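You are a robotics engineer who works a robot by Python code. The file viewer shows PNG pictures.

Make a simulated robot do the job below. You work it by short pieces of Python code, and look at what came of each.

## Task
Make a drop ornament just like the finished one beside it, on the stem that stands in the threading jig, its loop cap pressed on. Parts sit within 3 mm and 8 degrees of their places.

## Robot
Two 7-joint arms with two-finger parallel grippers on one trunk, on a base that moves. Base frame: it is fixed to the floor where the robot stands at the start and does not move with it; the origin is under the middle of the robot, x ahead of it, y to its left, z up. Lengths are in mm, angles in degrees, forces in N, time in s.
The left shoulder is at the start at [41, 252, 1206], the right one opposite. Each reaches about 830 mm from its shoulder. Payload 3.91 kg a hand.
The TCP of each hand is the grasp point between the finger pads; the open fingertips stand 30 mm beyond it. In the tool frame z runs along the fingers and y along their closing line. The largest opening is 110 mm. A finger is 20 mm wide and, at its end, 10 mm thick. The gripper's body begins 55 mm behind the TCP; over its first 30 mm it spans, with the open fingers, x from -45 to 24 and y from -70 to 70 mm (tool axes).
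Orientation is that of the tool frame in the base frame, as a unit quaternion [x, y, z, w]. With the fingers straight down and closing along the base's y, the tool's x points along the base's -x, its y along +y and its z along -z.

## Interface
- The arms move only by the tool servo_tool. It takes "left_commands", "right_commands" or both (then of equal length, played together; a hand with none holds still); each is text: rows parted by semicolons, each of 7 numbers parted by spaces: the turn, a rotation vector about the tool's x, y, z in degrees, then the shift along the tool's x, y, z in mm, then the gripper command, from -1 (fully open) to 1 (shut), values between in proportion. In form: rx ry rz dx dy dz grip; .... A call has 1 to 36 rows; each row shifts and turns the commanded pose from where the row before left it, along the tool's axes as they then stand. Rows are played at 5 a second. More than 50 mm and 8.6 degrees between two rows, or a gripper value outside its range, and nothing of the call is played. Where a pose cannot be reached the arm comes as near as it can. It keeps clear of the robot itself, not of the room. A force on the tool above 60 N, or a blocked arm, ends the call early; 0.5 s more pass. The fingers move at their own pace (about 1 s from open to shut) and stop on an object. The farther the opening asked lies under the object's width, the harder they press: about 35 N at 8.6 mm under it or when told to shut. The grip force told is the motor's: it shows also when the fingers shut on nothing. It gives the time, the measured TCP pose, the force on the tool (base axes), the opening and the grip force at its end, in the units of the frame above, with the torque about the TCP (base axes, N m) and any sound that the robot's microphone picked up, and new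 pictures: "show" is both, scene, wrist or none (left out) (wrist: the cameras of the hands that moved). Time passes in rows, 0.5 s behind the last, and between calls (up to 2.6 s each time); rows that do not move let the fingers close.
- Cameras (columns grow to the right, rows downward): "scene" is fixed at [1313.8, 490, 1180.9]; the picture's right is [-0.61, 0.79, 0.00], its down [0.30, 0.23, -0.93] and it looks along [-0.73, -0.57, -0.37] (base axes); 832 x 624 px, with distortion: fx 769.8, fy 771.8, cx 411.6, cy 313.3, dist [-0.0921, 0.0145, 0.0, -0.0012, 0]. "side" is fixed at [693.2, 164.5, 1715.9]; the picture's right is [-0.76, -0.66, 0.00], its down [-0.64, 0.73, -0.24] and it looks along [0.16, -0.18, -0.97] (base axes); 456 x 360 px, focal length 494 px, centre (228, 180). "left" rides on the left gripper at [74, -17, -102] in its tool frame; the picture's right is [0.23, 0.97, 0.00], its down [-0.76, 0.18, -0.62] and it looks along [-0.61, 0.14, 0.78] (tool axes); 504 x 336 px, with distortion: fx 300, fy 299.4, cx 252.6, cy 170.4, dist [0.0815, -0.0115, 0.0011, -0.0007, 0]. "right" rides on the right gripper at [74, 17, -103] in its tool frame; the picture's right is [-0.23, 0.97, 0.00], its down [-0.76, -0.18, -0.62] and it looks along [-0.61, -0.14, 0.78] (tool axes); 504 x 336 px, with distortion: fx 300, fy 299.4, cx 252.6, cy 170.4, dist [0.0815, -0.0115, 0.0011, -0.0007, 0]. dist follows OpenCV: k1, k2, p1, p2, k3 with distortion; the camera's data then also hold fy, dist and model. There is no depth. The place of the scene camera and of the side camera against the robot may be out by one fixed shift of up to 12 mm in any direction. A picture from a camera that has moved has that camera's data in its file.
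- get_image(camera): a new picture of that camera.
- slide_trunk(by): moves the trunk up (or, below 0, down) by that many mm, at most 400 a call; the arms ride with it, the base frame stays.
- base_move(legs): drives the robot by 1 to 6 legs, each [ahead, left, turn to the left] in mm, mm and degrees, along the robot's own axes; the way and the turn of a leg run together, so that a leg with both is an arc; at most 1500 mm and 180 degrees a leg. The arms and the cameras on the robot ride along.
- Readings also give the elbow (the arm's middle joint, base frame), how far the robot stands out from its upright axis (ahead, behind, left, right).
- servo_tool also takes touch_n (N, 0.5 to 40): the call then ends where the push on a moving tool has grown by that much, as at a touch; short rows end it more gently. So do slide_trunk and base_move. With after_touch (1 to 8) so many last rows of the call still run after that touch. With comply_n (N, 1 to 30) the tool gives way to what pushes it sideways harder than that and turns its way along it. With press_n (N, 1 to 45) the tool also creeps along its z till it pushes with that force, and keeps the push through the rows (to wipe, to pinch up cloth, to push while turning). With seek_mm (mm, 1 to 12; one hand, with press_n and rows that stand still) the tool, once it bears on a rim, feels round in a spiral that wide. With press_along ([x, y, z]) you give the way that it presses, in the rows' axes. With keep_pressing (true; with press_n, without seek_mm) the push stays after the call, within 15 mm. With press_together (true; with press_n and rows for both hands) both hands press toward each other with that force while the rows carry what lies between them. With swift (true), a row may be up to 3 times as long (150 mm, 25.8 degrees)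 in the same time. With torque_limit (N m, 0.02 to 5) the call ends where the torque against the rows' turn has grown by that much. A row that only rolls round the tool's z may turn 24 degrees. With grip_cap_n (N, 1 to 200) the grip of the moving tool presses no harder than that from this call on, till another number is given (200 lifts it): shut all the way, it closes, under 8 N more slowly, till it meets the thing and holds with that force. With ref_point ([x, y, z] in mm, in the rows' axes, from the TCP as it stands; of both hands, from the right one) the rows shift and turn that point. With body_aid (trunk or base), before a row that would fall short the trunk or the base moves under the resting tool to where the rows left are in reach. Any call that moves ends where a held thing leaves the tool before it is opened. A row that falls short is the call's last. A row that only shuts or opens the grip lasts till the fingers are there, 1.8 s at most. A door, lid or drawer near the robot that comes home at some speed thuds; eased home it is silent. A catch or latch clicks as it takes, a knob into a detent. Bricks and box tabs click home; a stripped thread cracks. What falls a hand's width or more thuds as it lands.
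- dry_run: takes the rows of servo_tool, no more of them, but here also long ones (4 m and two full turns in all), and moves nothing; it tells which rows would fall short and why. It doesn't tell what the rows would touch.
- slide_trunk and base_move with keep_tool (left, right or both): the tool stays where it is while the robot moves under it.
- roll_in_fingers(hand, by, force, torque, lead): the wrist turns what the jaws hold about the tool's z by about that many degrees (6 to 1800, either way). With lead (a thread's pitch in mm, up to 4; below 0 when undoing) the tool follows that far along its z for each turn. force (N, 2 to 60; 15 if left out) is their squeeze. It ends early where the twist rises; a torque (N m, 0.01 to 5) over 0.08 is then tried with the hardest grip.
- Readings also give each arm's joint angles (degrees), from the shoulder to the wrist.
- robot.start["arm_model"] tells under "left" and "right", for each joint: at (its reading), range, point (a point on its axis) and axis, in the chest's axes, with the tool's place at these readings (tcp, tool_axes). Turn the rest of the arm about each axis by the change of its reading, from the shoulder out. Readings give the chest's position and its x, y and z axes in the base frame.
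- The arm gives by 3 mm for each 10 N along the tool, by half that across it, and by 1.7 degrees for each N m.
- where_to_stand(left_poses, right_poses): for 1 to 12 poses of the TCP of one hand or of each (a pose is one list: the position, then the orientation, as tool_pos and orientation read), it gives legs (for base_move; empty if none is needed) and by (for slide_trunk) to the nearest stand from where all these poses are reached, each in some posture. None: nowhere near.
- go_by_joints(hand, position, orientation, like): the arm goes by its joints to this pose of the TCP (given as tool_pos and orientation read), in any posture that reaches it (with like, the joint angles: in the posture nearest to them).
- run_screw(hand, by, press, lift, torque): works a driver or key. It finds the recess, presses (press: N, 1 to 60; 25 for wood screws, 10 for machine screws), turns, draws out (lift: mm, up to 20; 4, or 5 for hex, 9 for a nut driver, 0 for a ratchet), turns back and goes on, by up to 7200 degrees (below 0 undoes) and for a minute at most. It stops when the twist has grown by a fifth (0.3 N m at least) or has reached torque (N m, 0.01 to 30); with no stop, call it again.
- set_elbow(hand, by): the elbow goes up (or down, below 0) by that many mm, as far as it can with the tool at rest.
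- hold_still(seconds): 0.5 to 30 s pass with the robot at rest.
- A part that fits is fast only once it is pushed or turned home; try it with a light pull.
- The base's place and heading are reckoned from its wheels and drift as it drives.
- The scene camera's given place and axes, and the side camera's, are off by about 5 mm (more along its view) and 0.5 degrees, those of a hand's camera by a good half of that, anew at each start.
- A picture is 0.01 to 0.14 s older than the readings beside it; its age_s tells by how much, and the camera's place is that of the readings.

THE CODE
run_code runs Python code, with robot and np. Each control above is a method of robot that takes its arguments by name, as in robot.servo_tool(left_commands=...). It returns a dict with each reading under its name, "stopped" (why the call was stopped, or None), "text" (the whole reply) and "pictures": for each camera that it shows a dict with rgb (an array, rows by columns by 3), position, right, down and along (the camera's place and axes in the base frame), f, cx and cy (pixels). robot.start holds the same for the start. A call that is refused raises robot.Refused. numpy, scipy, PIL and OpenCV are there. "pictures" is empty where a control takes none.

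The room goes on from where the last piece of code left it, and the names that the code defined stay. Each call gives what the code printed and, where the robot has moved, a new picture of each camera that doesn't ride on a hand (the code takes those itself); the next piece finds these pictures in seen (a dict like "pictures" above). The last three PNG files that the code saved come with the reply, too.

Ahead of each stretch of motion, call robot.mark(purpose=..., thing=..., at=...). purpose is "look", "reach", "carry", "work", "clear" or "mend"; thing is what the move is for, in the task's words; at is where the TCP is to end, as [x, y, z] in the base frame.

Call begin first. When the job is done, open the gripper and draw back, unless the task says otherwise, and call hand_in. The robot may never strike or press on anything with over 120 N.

Request:
begin()

```text
The code runs in /workdir/runs/start0.
t: 0.0
left_tool_pos: [409.1, 143.2, 1075.9]
left_orientation: [-0.002, 1.0, 0.0, 0.0]
left_wrist_force: [0.6, 0.4, -1.1]
left_ft_torque: [0.05, 0.02, -0.01]
left_width: 110.1
left_gripper_force: 0.1
left_joint angles: [106.8, 37.7, -76.6, 116.7, -85.8, 101.6, -100.7]
left_elbow: [321.3, 434.8, 1203.5]
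right_tool_pos: [569.0, -111.9, 1032.8]
right_orientation: [0.0, 1.0, -0.001, 0.002]
right_wrist_force: [-1.1, 0.5, -0.1]
right_ft_torque: [0.01, 0.0, 0.03]
right_width: 110.1
right_gripper_force: 0.1
right_joint angles: [87.8, 12.9, -50.3, 74.7, 58.2, -115.2, 47.2]
right_elbow: [357.1, -304.8, 1105.7]
trunk travel left (down, up): [-462.0, 52.0]
robot x, y, heading: [-3.7, 0.7, 0.1]
stands out: [621.0, 280.0, 502.0, 384.0]
chest position: [22.2, 0.8, 1212.4]
chest axes: [[0.9474, 0.0, -0.32], [0.0, 1.0, 0.0], [0.32, 0.0, 0.9474]]
at 0 s; pictures: scene, side
```

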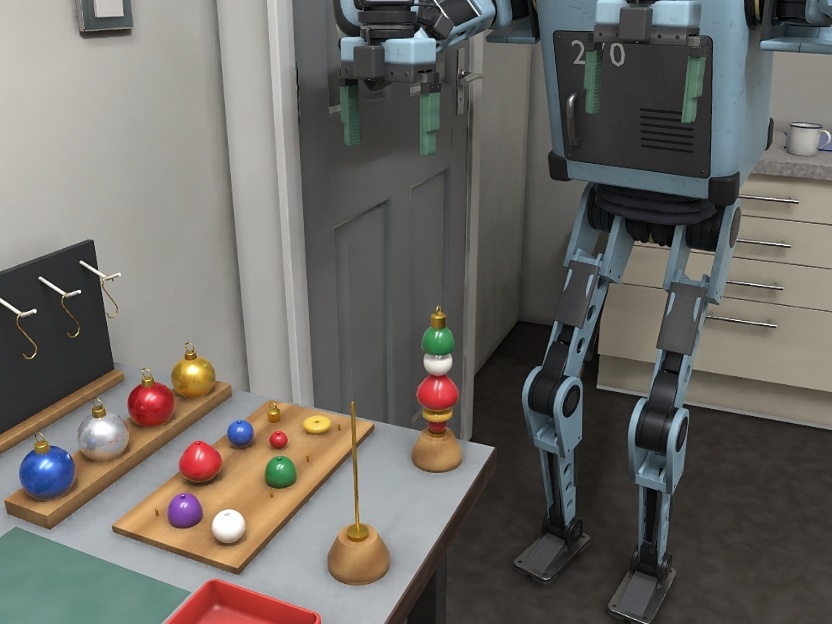

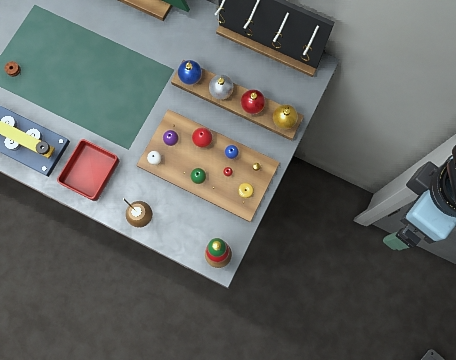

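```python
from PIL import Image
import cv2, json
print(robot.start.keys())
for k,v in robot.start['pictures'].items():
    print(k,{a:b for a,b in v.items() if a!='rgb'})
print(robot.start['arm_model'])
def crop(p,box,s,name):
    im=Image.fromarray(p['rgb'] if isinstance(p,dict) else p).crop(box)
    im=im.resize((int(im.width*s),int(im.height*s)),Image.BICUBIC); im.save(name)
P0=robot.start['pictures']
crop(P0['scene'],(300,280,520,600),4,'a.png')
crop(P0['scene'],(100,380,400,590),4,'b.png')
crop(P0['side'],(110,100,290,290),6,'c.png')
```

```text
dict_keys(['stopped', 'text', 't', 'left_tool_pos', 'left_orientation', 'left_wrist_force', 'left_ft_torque', 'left_width', 'left_gripper_force', 'left_joint angles', 'left_elbow', 'right_tool_pos', 'right_orientation', 'right_wrist_force', 'right_ft_torque', 'right_width', 'right_gripper_force', 'right_joint angles', 'right_elbow', 'trunk travel left (down, up)', 'robot x, y, heading', 'stands out', 'chest position', 'chest axes', 'pictures', 'arm_model'])
scene {'position': array([1313.8,  490. , 1180.9]), 'right': array([-0.6143,  0.789 ,  0.    ]), 'down': array([ 0.2951,  0.2297, -0.9274]), 'along': array([-0.7318, -0.5698, -0.374 ]), 'f': 769.8, 'cx': 411.6, 'cy': 313.3, 'fy': 771.8, 'dist': array([-0.0921,  0.0145,  0.    , -0.0012,  0.    ]), 'model': 'radial', 'age_s': 0.04}
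right {'position': array([ 493.9,  -95.5, 1137.2]), 'right': array([2.257e-01, 9.742e-01, 4.000e-04]), 'down': array([ 0.761 , -0.1767,  0.6243]), 'along': array([ 0.6082, -0.1406, -0.7812]), 'f': 300.0, 'cx': 252.6, 'cy': 170.4, 'fy': 299.4, 'dist': array([ 0.0815, -0.0115,  0.0011, -0.0007,  0.    ]), 'model': 'radial', 'age_s': 0.022}
left {'position': array([ 335.4,  124.8, 1179.9]), 'right': array([-2.280e-01,  9.736e-01, -3.000e-04]), 'down': array([0.7613, 0.1785, 0.6234]), 'along': array([ 0.607 ,  0.1419, -0.7819]), 'f': 300.0, 'cx': 252.6, 'cy': 170.4, 'fy': 299.4, 'dist': array([ 0.0815, -0.0115,  0.0011, -0.0007,  0.    ]), 'model': 'radial', 'age_s': 0.039}
side {'position': array([ 693.2,  164.5, 1715.9]), 'right': array([-0.7551, -0.6557,  0.    ]), 'down': array([-0.6368,  0.7333, -0.2383]), 'along': array([ 0.1563, -0.18  , -0.9712]), 'f': 494.5, 'cx': 228.0, 'cy': 180.0, 'age_s': 0.042}
{'left': {'at': [106.75, 37.73, -76.61, 116.71, -85.8, 101.58, -100.66], 'range': [[-66.0, 170.0], [-23.0, 147.0], [-147.0, 147.0], [2.0, 144.0], [-164.0, 164.0], [-115.0, 115.0], [-172.0, 172.0]], 'point': [[20.0, 182.0, 0.0], [20.0, 252.0, 0.0], [95.6, 313.1, 22.8], [287.2, 432.5, 87.7], [325.0, 344.0, 123.5], [347.7, 142.9, 175.5], [365.3, 142.9, 123.4]], 'axis': [[0.0, -1.0, 0.0], [-0.2882, 0.0, 0.9576], [-0.7574, -0.6119, -0.228], [0.4161, -0.1832, -0.8907], [-0.1091, 0.9624, -0.2488], [0.9308, 0.1867, 0.3142], [-0.3198, 0.0002, 0.9475]], 'slides': [False, False, False, False, False, False, False], 'tcp': [408.5, 142.9, -4.5], 'tool_axes': [[-0.9475, -0.0018, -0.3198], [-0.0016, 1.0, -0.0007], [0.3198, -0.0002, -0.9475]]}, 'right': {'at': [87.81, 12.91, -50.25, 74.7, 58.17, -115.17, 47.18], 'range': [[-66.0, 170.0], [-23.0, 147.0], [-147.0, 147.0], [2.0, 144.0], [-164.0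, 164.0], [-115.0, 115.0], [-172.0, 172.0]], 'point': [[20.0, -182.0, 0.0], [20.0, -252.0, 0.0], [117.2, -274.3, -3.7], [350.0, -303.9, 6.6], [420.5, -251.0, 59.5], [513.7, -112.3, 184.8], [531.4, -112.3, 132.8]], 'axis': [[0.0, -1.0, 0.0], [-0.0382, 0.0, -0.9993], [0.974, -0.2234, -0.0373], [-0.1134, -0.6233, 0.7737], [0.4462, 0.6639, 0.6001], [0.6944, -0.6799, 0.2358], [0.3212, -0.0004, -0.947]], 'slides': [False, False, False, False, False, False, False], 'tcp': [574.8, -112.4, 4.9], 'tool_axes': [[-0.947, 0.0001, -0.3212], [0.0002, 1.0, -0.0003], [0.3212, -0.0004, -0.947]]}}
at 0 s; pictures: a.png, b.png, c.png
```

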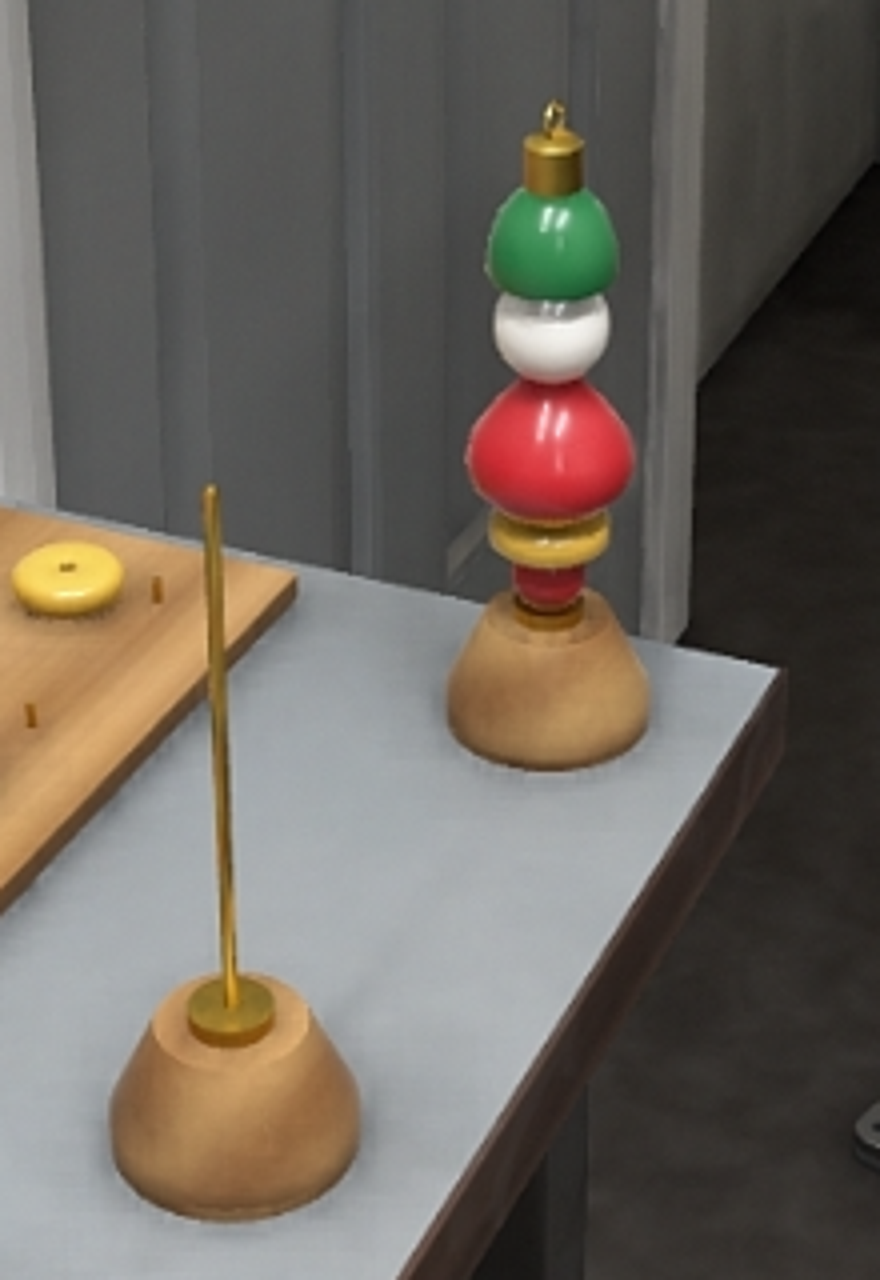

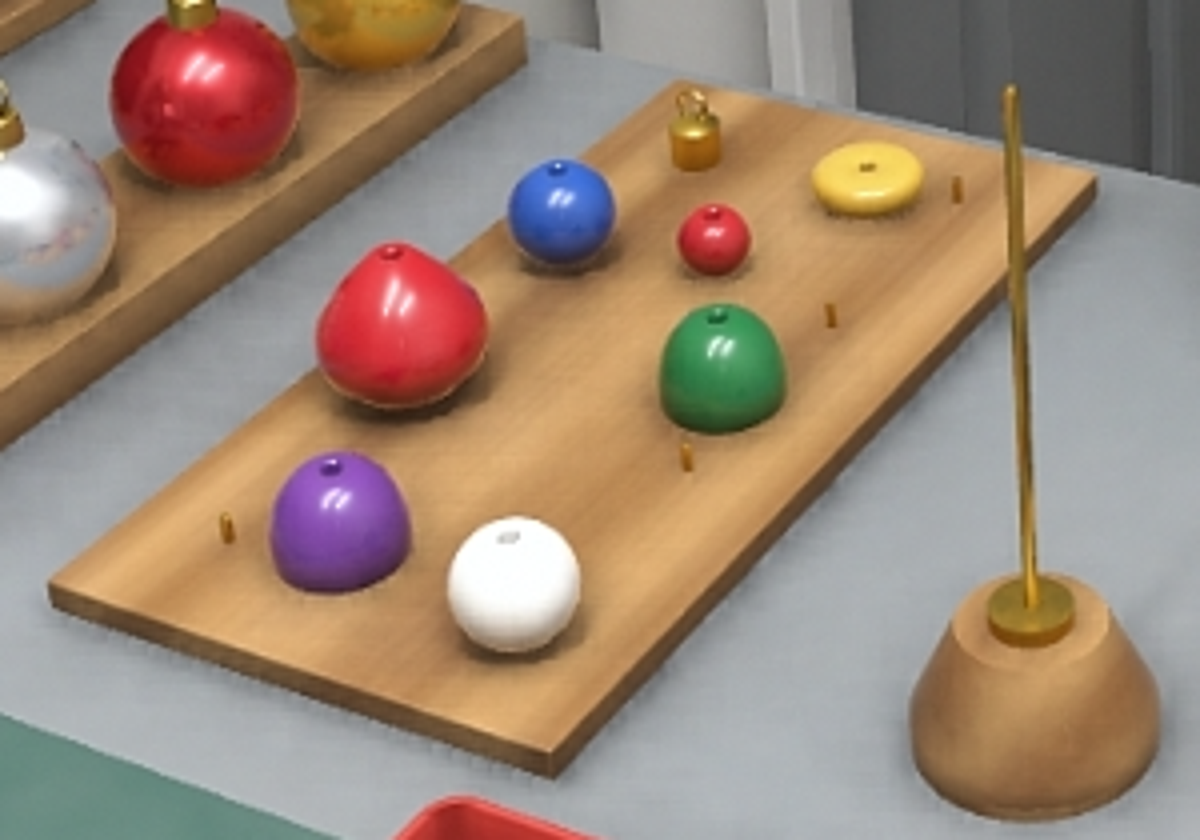

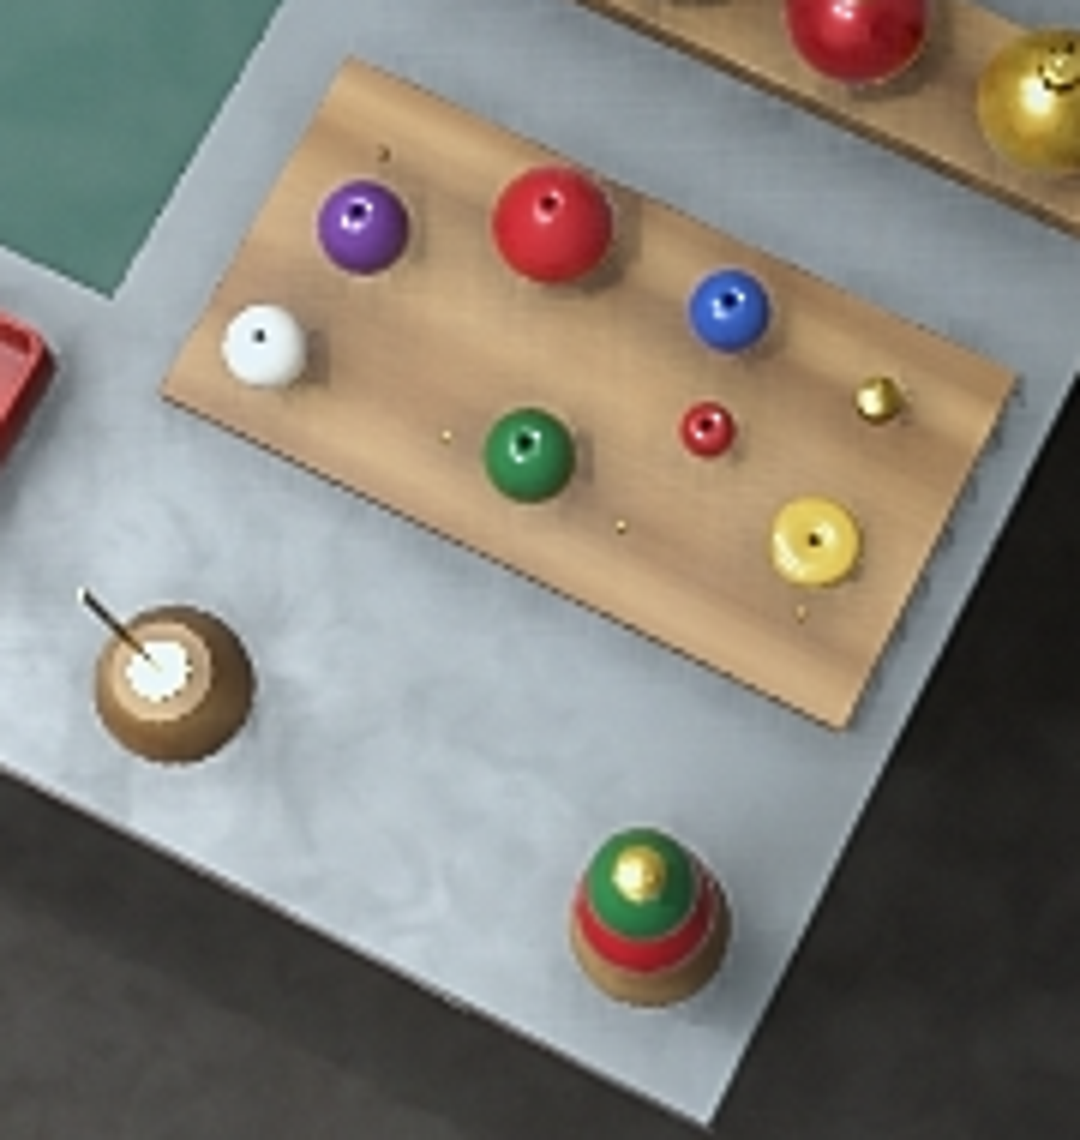

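```python
from scipy.spatial.transform import Rotation as Rot
from scipy.optimize import least_squares
def Kd(p):
    K=np.array([[p['f'],0,p['cx']],[0,p.get('fy',p['f']),p['cy']],[0,0,1.]])
    return K,np.array(p.get('dist',np.zeros(5)),float)
def Rc(p):
    M=np.array([p['right'],p['down'],p['along']],float)
    U,_,V=np.linalg.svd(M); return U@V
def ray(p,uv):
    K,d=Kd(p)
    x=cv2.undistortPointsIter(np.array([[uv]],float),K,d,None,None,(3,100,1e-9))[0,0]
    v=Rc(p).T@np.array([x[0],x[1],1]); return np.array(p['position'],float),v/np.linalg.norm(v)
def proj(p,X):
    K,d=Kd(p); X=np.atleast_2d(np.array(X,float))
    Y=(X-p['position'])@Rc(p).T
    return cv2.projectPoints(Y,np.zeros(3),np.zeros(3),K,d)[0][:,0,:].squeeze()
def tri(obs):
    A=np.zeros((3,3));b=np.zeros(3);rs=[ray(p,uv) for p,uv in obs]
    for o,v in rs:
        M=np.eye(3)-np.outer(v,v);A+=M;b+=M@o
    X=np.linalg.solve(A,b)
    return X,[round(float(np.linalg.norm(np.cross(X-o,v))),1) for o,v in rs]
def atz(p,uv,z):
    o,v=ray(p,uv);return o+v*(z-o[2])/v[2]
np.set_printoptions(precision=1,suppress=True)
fa=lambda x,y:(300+x/4-.5,280+y/4-.5)
fb=lambda x,y:(100+x/4-.5,380+y/4-.5)
fc=lambda x,y:(110+x/6-.5,100+y/6-.5)
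pts={'stemtip':(fb(1010,88),fc(83,595)),'stembase':(fb(1031,605),fc(158,668)),
'sred_hole':(fb(713,212),fc(706,424)),'yel_hole':(fb(868,167),fc(815,540)),'red_hole':(fb(392,251),fc(548,203)),
'white_hole':(fb(509,537),fc(259,335)),'green_hole':(fb(717,315),fc(525,442)),'blue':(fb(558,168),fc(729,300)),'purple':(fb(331,467),fc(357,211)),
'captop':(fb(694,122),fc(879,398)),'modelcap':(fa(554,143),fc(640,873)),
'c1':(fb(50,585),fc(349,58)),'c2':(fb(553,755),fc(161,393)),'c3':(fb(1097,176),fc(845,729)),'c4':(fb(677,82),fc(1019,376))}
for k,(a,b) in pts.items():
    print(k,*tri([(P0['scene'],a),(P0['side'],b)]))
crop(P0['right'],(0,0,504,336),2,'a.png');crop(P0['left'],(0,0,504,336),2,'b.png')
```

```text
stemtip [938.5 148.8 905.3] [5.8, 5.8]
stembase [938.6 149.  787.6] [5.2, 5.2]
sred_hole [861.8 -27.3 778. ] [5.1, 5.1]
yel_hole [810.6 -23.  769.5] [5.3, 5.3]
red_hole [945.9 -45.  799.8] [4.9, 4.9]
white_hole [989.9  48.1 787.3] [4.6, 4.6]
green_hole [901.1  17.1 784.8] [5.3, 5.3]
blue [882.1 -61.9 787.4] [5.1, 5.1]
purple [995.8  -4.8 784.5] [4.8, 4.8]
captop [825.9 -73.  772.3] [5.7, 5.7]
modelcap [769.4 104.9 909.5] [6.0, 6.0]
c1 [1043.2  -47.8  760.1] [4.4, 4.4]
c2 [1009.4   81.   760.3] [4.7, 4.7]
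c3 [763.4  16.4 759.4] [5.4, 5.4]
c4 [ 797.1 -112.8  759. ] [5.6, 5.6]
at 0 s; pictures: a.png, b.png
```

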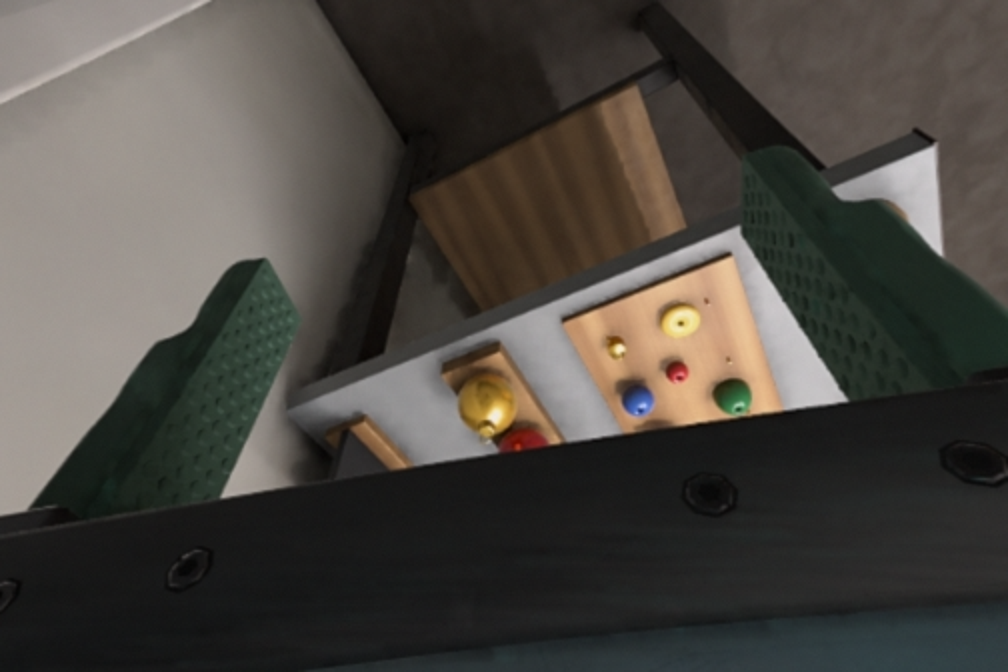

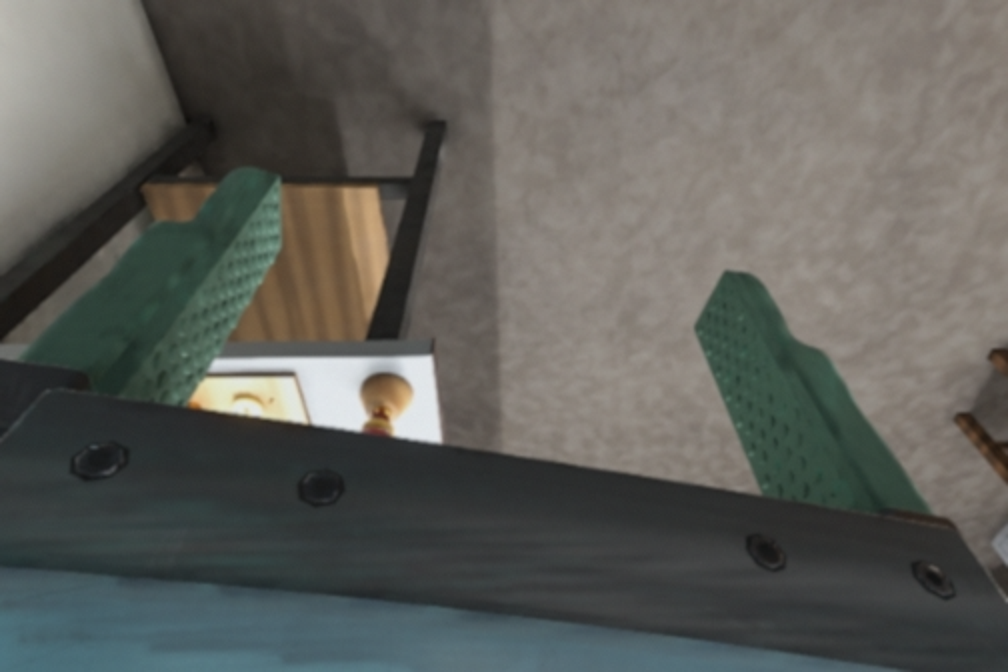

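```python
S,D=P0['scene'],P0['side']
print('table corner',tri([(S,(495,447)),(D,(228,287))]))
for uv in [(228,287),(338,60),(0,172)]: print(uv,atz(D,uv,750))
for k,(a,b) in {'pinY':(fb(957,180),fc(800,612)),'pinG1':(fb(830,305),fc(621,526)),'pinG2':(fb(686,446),fc(446,436)),'pinP':(fb(226,516),fc(383,152)),'goldb':((191,350),(286.5,111)),'redb':((148,376),(254,96)),'silv':((100,408),(221,81))}.items(): print(k,*tri([(S,a),(D,b)]))
def size(p,X,px): return px*np.dot(np.array(X)-p['position'],p['along'])/p['f']
for k,X,px in [('sred',(862,-27,769),73/4),('yel',(810,-23,765),113/4),('red',(946,-45,778),171/4),('white',(990,48,773),133/4),('green',(901,17,770),128/4),('cap',(826,-73,766),51/4),('stem',(938,149,880),16/4),('flange',(938,149,787),87/4),('jig',(938,149,757),251/4)]: print(k,round(size(S,X,px),1))
for k,X,px in [('sred',(769,105,797),72/4),('yel',(769,105,810),122/4),('red',(769,105,830),167/4),('white',(769,105,865),116/4),('green',(769,105,880),132/4),('cap',(769,105,905),60/4)]: print('model',k,round(size(S,X,px),1))
# robot feet, floor points
for uv in [(545,585),(515,570),(590,540),(640,624),(675,572),(520,322),(470,385)]: print(uv,atz(S,uv,0))
R0=P0['right']
for uv in [(325,5),(207,70),(160,0)]: print(uv,atz(R0,uv,0))
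for uv in [(468,71),(145,204)]: print(uv,atz(R0,uv,750))
crop(D,(0,0,456,360),2.5,'a.png');crop(S,(410,295,470,365),14,'b.png');crop(S,(250,390,340,455),12,'c.png')
```

```text
table corner (array([713.3, 139.7, 752.6]), [5.5, 5.5])
(228, 287) [710.7 144.4 750. ]
(338, 60) [ 844.3 -368.2  750. ]
(0, 172) [1207.1  274.8  750. ]
pinY [798.8  -1.9 767.8] [5.3, 5.3]
pinG1 [862.2  14.6 767.2] [5.6, 5.6]
pinG2 [925.7  30.4 767.3] [4.7, 4.7]
pinP [1008.8  -29.   767.7] [4.7, 4.7]
goldb [ 845.7 -183.3  819.2] [4.9, 4.9]
redb [ 913.9 -166.4  818.5] [5.2, 5.2]
silv [ 983.4 -147.8  816.9] [4.3, 4.3]
sred 18.5
yel 30.0
red 40.2
white 27.7
green 30.1
cap 13.8
stem 3.0
flange 17.4
jig 51.2
model sred 17.8
model yel 30.0
model red 40.6
model white 27.7
model green 31.3
model cap 14.1
(545, 585) [ 84.1 -93.9   0. ]
(515, 570) [  81.6 -172.5    0. ]
(590, 540) [-118.1  -83.7    0. ]
(640, 624) [ 69.7 123.3   0. ]
(675, 572) [-129.7  123.6    0. ]
(520, 322) [-1190.  -910.     0.]
(470, 385) [-613.  -763.1   -0. ]
(325, 5) [749.4  91.9   0. ]
(207, 70) [ 863.8 -358.3    0. ]
(160, 0) [ 614.7 -433.3    0. ]
(468, 71) [699.7 136.6 750. ]
(145, 204) [ 826.9 -370.3  750. ]
at 0 s; pictures: a.png, b.png, c.png
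```

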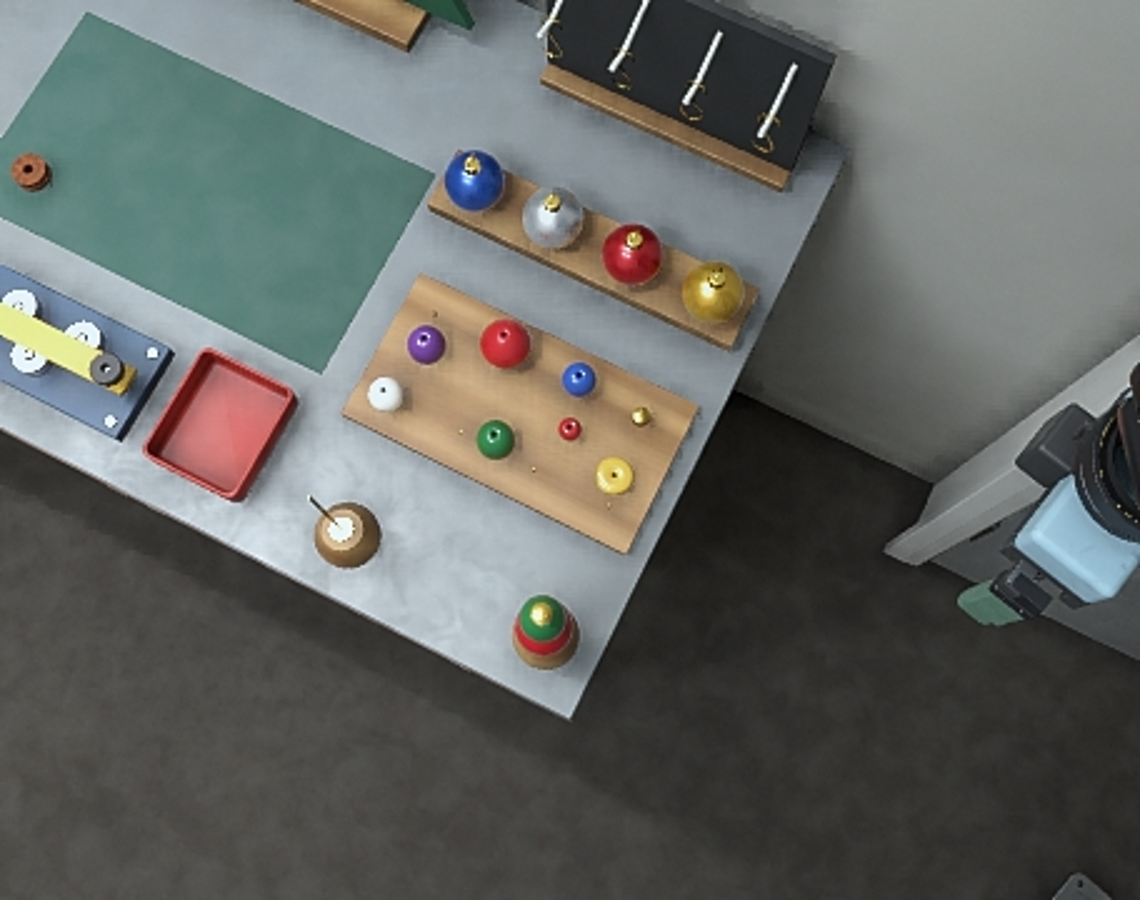

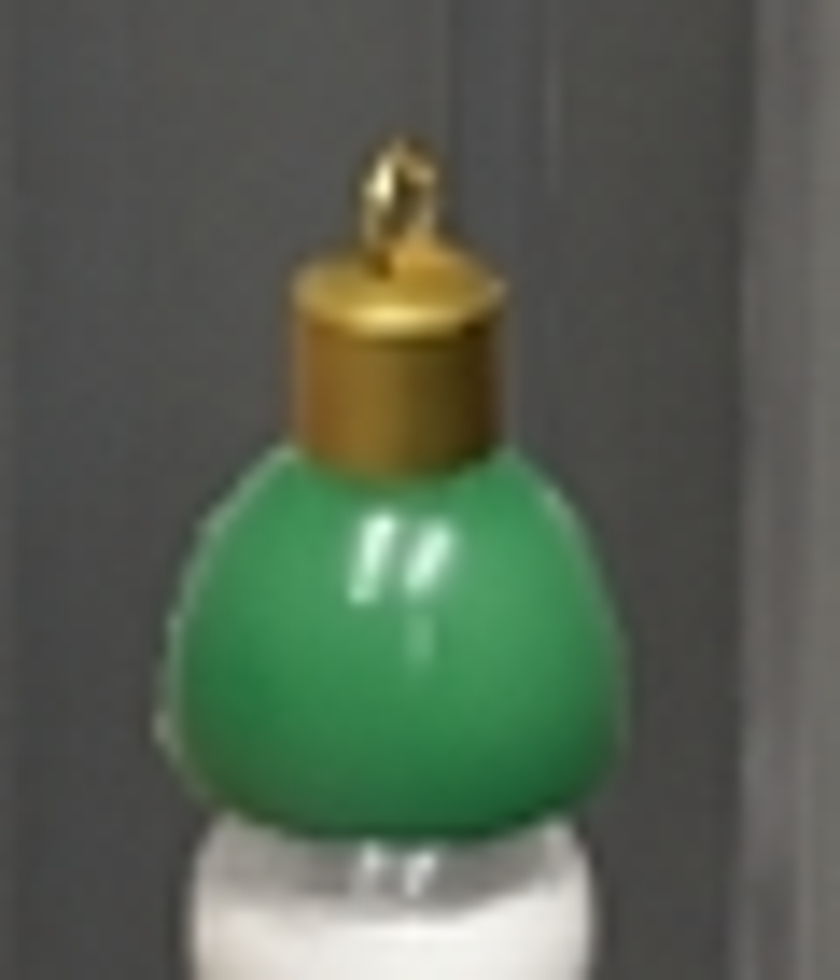

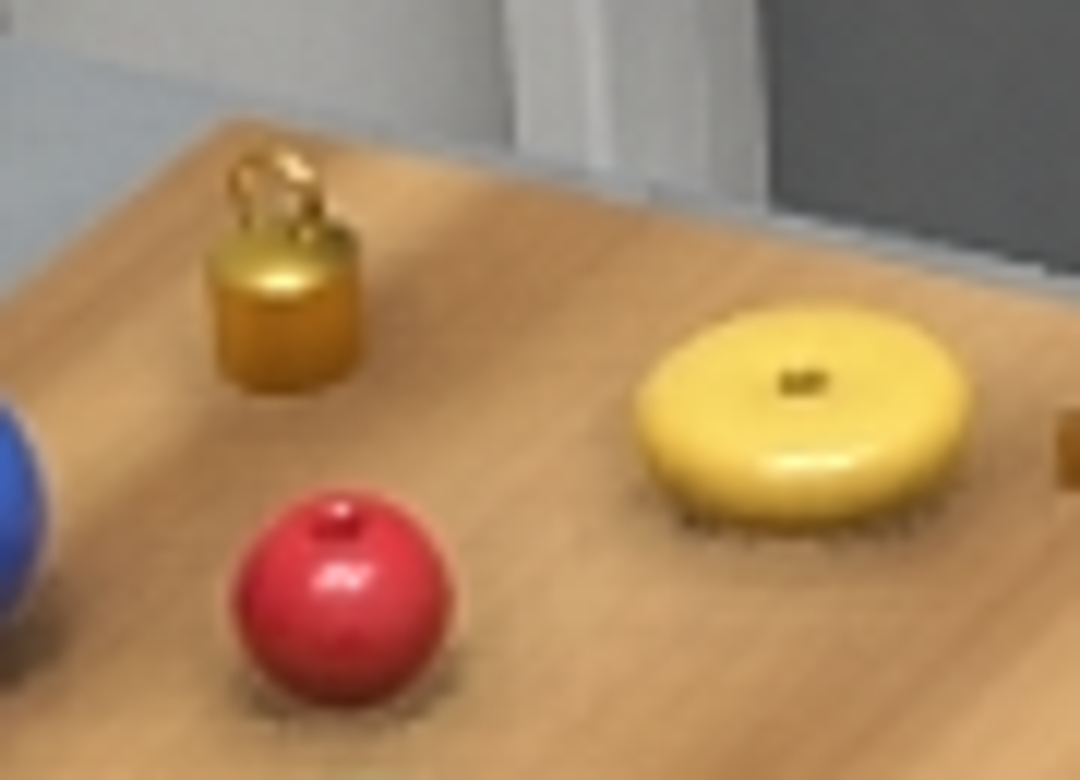

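```python
crop(S,(320,0,480,170),6,'a.png');crop(S,(570,0,730,135),6,'b.png');crop(D,(370,150,456,260),9,'c.png')
AM=robot.start['arm_model']
def fk(hand,q):
    m=AM[hand];R=np.eye(3);t=np.zeros(3);pts=[]
    for i in range(7):
        p=np.array(m['point'][i]);a=np.array(m['axis'][i]);a=a/np.linalg.norm(a)
        pts.append(R@p+t)
        Ri=Rot.from_rotvec(a*np.radians(q[i]-m['at'][i])).as_matrix()
        t=R@(p-Ri@p)+t;R=R@Ri
    return R@np.array(m['tcp'])+t,R@np.array(m['tool_axes']).T,pts
def ori(psi,th=0):
    a=np.radians(psi);t=np.radians(th);h=np.array([np.cos(a),np.sin(a),0]);u=np.array([0,0,1.])
    x=h*np.cos(t)+u*np.sin(t);z=h*np.sin(t)-u*np.cos(t)
    return np.array([x,np.cross(z,x),z]).T
CA=np.array(robot.start['chest axes']).T;CP=np.array(robot.start['chest position'])
def ik(hand,pos,R,stand,dz=0,q0=None):
    Rb=Rot.from_euler('z',stand[2],degrees=True).as_matrix();C=Rb@CA;c=Rb@CP+[stand[0],stand[1],dz]
    m=AM[hand];q0=np.array(m['at'] if q0 is None else q0);rg=np.array(m['range']);q0=np.clip(q0,rg[:,0]+1,rg[:,1]-1)
    def f(q):
        p,Rr,_=fk(hand,q)
        return np.r_[C@p+c-pos,300*Rot.from_matrix(R.T@C@Rr).as_rotvec(),0.5*((q-rg.mean(1))/(rg[:,1]-rg[:,0])*2)**3,0.001*(q-q0)]
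    s=least_squares(f,q0,bounds=(rg[:,0],rg[:,1]))
    return s.x,round(np.linalg.norm(s.fun[:6]),1),C@fk(hand,s.x)[2][3]+c
T=[((862,-27,795),115,0),((810,-23,792),115,0),((990,48,795),150,0),((901,17,792),160,0),((938,149,960),125,0),((938,149,850),125,0),((942,141,818),115,25)]
for stand,dz in [((480,230,0),0),((500,230,0),-50),((500,280,-10),0),((450,200,0),-80)]:
    print(stand,dz)
    for p,ps,th in T: print('  ',*ik('right',np.array(p),ori(ps,th),stand,dz))
print(robot.where_to_stand(right_poses=[list(map(float,p))+list(Rot.from_matrix(ori(ps,th)).as_quat()) for p,ps,th in T])['text'])
```

```text
(480, 230, 0) 0
   [ 63.8  53.1 -75.1 112.4  57.5 -80.  123.7] 0.0 [ 684.6 -269.9 1054.2]
   [ 54.7  56.  -70.6 121.5  51.7 -82.1 128.1] 0.0 [ 652.3 -281.4 1042.5]
   [ 80.6  31.4 -85.6  81.9  67.5 -76.6  82.2] 0.0 [ 786.6 -169.1 1067.2]
   [ 75.2  44.3 -86.1 103.8  61.7 -77.   82. ] 0.0 [ 738.5 -232.  1064.8]
   [106.1  25.7 -96.4 101.   86.3 -83.1 130.6] 0.0 [ 833.4 -138.8 1188.9]
   [ 87.6  24.1 -90.9  94.2  70.  -82.2 126.7] 0.0 [ 815.9 -129.7 1092.1]
   [ 74.4  29.8 -76.5  85.4  84.  -72.  113.8] 0.0 [ 775.8 -161.2 1041. ]
(500, 230, 0) -50
   [ 71.8  57.9 -79.5 122.   62.5 -82.4 129.1] 0.0 [ 705.7 -287.6 1039.3]
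   [ 63.   60.9 -75.5 131.1  56.9 -84.5 134. ] 0.0 [ 677.4 -298.  1027.6]
   [ 87.5  36.  -89.6  92.8  72.1 -79.   88.4] 0.0 [ 808.8 -192.5 1052.7]
   [ 82.6  48.2 -89.7 113.5  66.2 -79.7  87.4] 0.0 [ 760.4 -249.5 1049. ]
   [114.1  26.9 -97.5 106.4  93.3 -83.8 134. ] 0.0 [ 850.3 -145.2 1181.6]
   [ 95.9  26.3 -94.3 102.7  76.5 -82.9 132.7] 0.0 [ 844.5 -141.7 1084.8]
   [ 80.   34.1 -79.2  95.8  87.2 -72.7 121.3] 0.0 [ 800.  -183.5 1020.7]
(500, 280, -10) 0
   [ 70.3  48.7 -80.3 106.9  60.2 -78.7 114. ] 0.0 [ 646.6 -235.  1059.7]
   [ 63.1  53.4 -77.4 116.6  55.2 -80.  118.3] 0.0 [ 611.  -248.3 1052.2]
   [ 81.9  24.9 -86.5  76.2  68.  -76.8  73.2] 0.0 [ 754.7 -134.5 1066.1]
   [ 77.7  39.3 -87.7  98.9  63.2 -76.9  72.2] 0.0 [ 698.3 -200.6 1064.7]
   [106.5  21.4 -96.8  99.   86.8 -82.8 123. ] 0.0 [ 796.2 -122.2 1190.3]
   [ 88.8  19.9 -92.7  92.2  70.8 -81.5 119.2] 0.0 [ 781.  -111.  1095.1]
   [ 77.5  24.3 -80.3  80.6  87.  -73.9 105.7] 0.0 [ 746.4 -130.1 1047.3]
(450, 200, 0) -80
   [ 85.   50.6 -86.4 114.4  70.1 -82.8 129.7] 0.0 [ 706.6 -289.2 1033.5]
   [ 79.8  53.9 -84.6 124.7  65.8 -84.8 136.1] 0.0 [ 685.3 -302.5 1022.1]
   [ 93.2  27.6 -90.4  80.4  77.6 -80.3  83.9] 0.0 [ 788.7 -178.6 1043.3]
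   [ 91.   40.7 -92.2 104.5  73.4 -80.3  85.5] 0.0 [ 750.  -245.3 1042.5]
   [116.9  19.2 -96.8  91.4  97.7 -85.8 126.5] 0.0 [ 812.4 -132.3 1168.7]
   [101.4  18.8 -94.9  89.5  83.1 -82.8 126.4] 0.0 [ 812.9 -130.  1082.4]
   [ 86.8  26.1 -80.6  83.6  92.6 -74.8 117.8] 0.0 [ 782.5 -171.  1014.6]
legs: [[450.0, 225.0, 0.0]]
by: -100.0
at 0 s; pictures: scene, side, a.png, b.png, c.png
```

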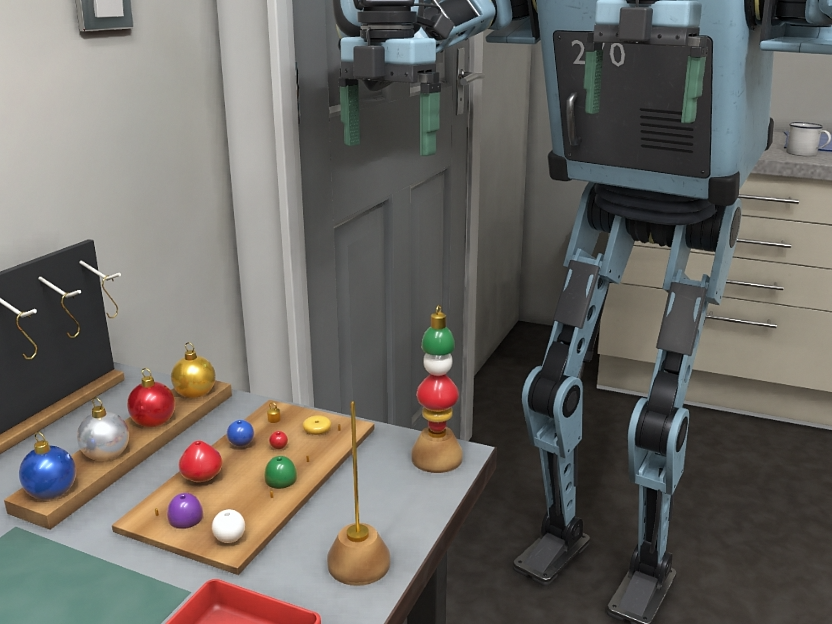

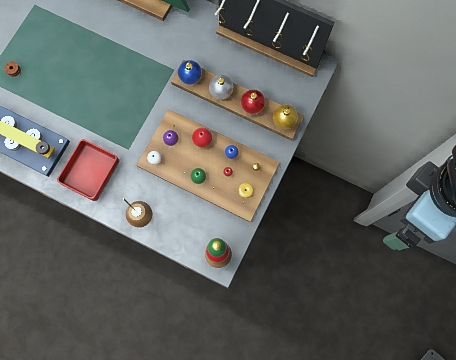

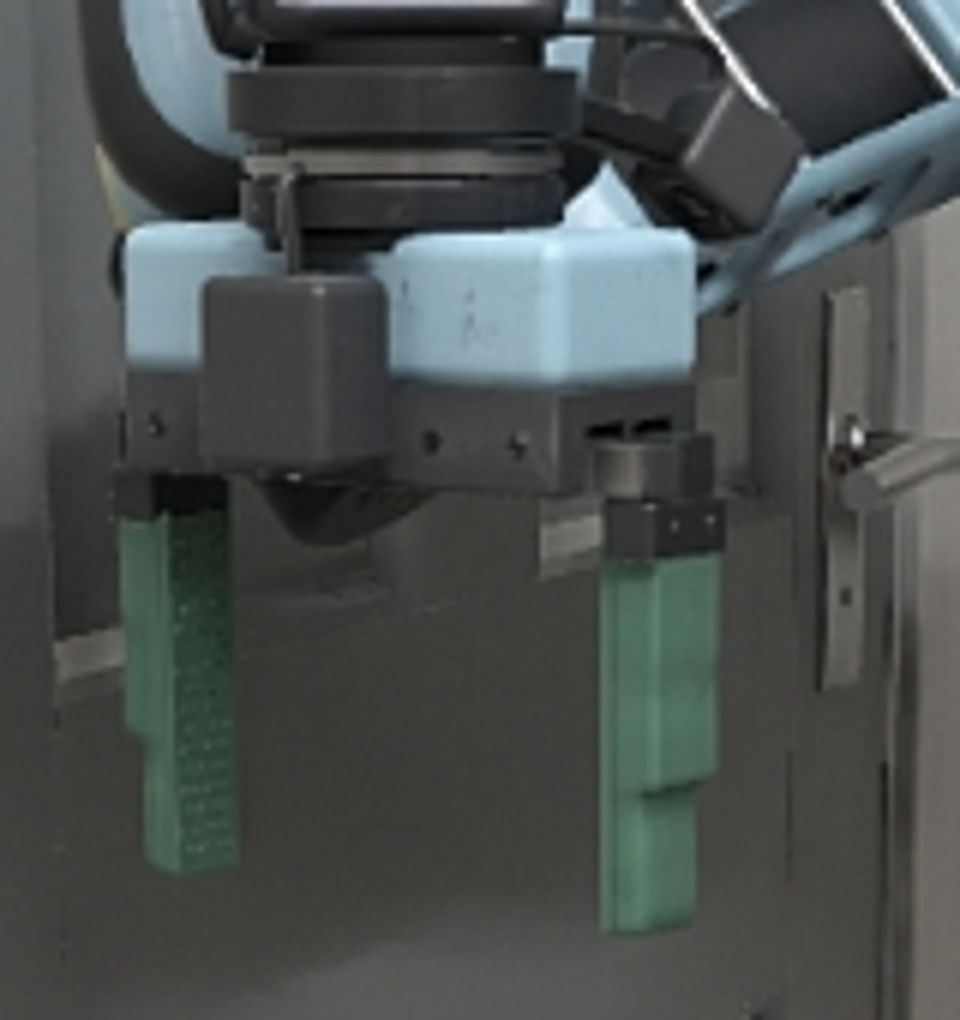

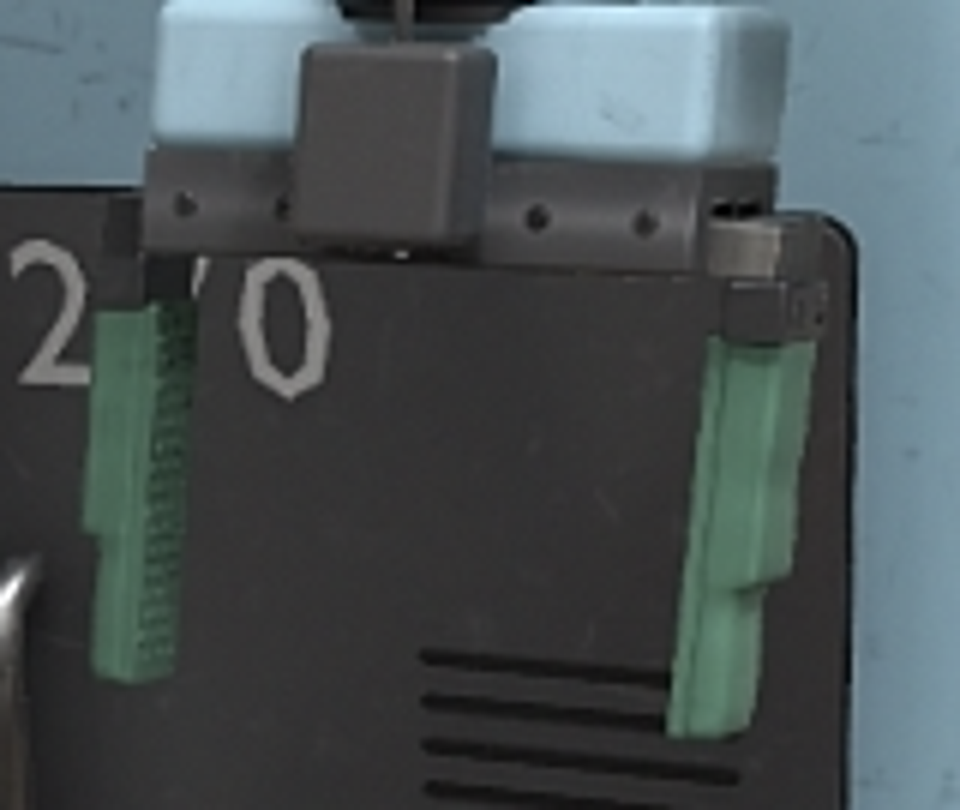

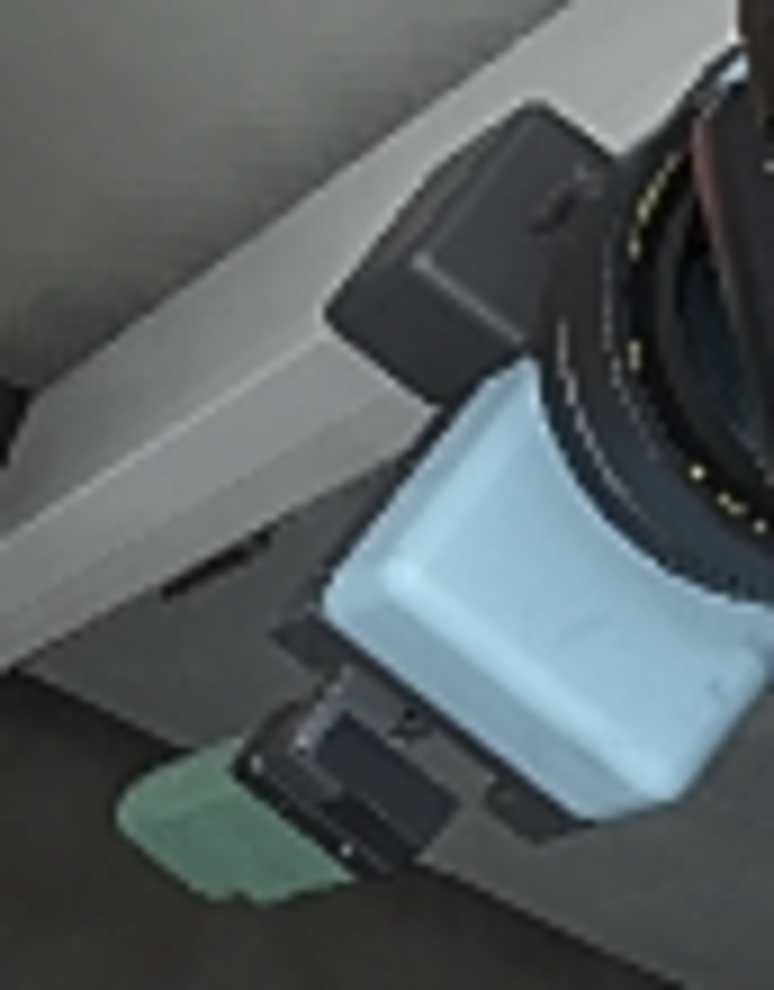

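```python
print('door frame foot',atz(D,(355,221),0),atz(D,(372,193),0))
def avg(cam,n=4):
    ps=[robot.get_image(camera=cam) for _ in range(n)]
    ps=[q['pictures'][cam] if 'pictures' in q else q for q in ps]
    p=dict(ps[-1]);p['f32']=np.mean([q['rgb'].astype(np.float32) for q in ps],0);p['rgb']=p['f32'].round().astype(np.uint8);return p
S0=avg('scene');D0=avg('side');H0=avg('right');H0['r']=robot.start
robot.mark(purpose='reach',thing='small red bead',at=[1024,143,1033])
r=robot.base_move(legs=[[455,255,0]]);print(r['text'])
H1=avg('right');H1['r']=r
crop(H1,(0,0,504,336),2,'a.png')
g=robot.get_image(camera='right');print(g.keys(),g.get('text'))
```

```text
door frame foot [ 536.6 -333.4    0. ] [ 552.2 -452.8    0. ]
t: 3.2
left_tool_pos: [866.5, 398.5, 1076.6]
left_orientation: [-0.003, 1.0, 0.0, 0.0]
left_wrist_force: [-0.5, 0.5, 0.2]
left_ft_torque: [0.03, -0.05, -0.04]
left_width: 110.1
left_gripper_force: 0.0
left_joint angles: [106.7, 37.7, -76.6, 116.7, -85.8, 101.6, -100.7]
left_elbow: [781.6, 691.2, 1203.3]
right_tool_pos: [1027.0, 144.6, 1032.8]
right_orientation: [-0.002, 1.0, 0.001, 0.0]
right_wrist_force: [0.4, -0.1, -0.1]
right_ft_torque: [-0.01, -0.02, -0.01]
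right_width: 110.1
right_gripper_force: 0.0
right_joint angles: [87.8, 12.9, -50.2, 74.7, 58.2, -115.2, 47.2]
right_elbow: [813.9, -47.8, 1108.0]
trunk travel left (down, up): [-462.0, 52.0]
robot x, y, heading: [461.7, 252.3, 0.2]
stands out: [620.0, 280.0, 501.0, 384.0]
chest position: [480.9, 254.9, 1211.9]
chest axes: [[0.9477, 0.0036, -0.319], [-0.0036, 1.0, 0.0006], [0.319, 0.0006, 0.9478]]
dict_keys(['stopped', 'text', 'taken', 'pictures']) taken
at 3 s; pictures: scene, side, a.png
```

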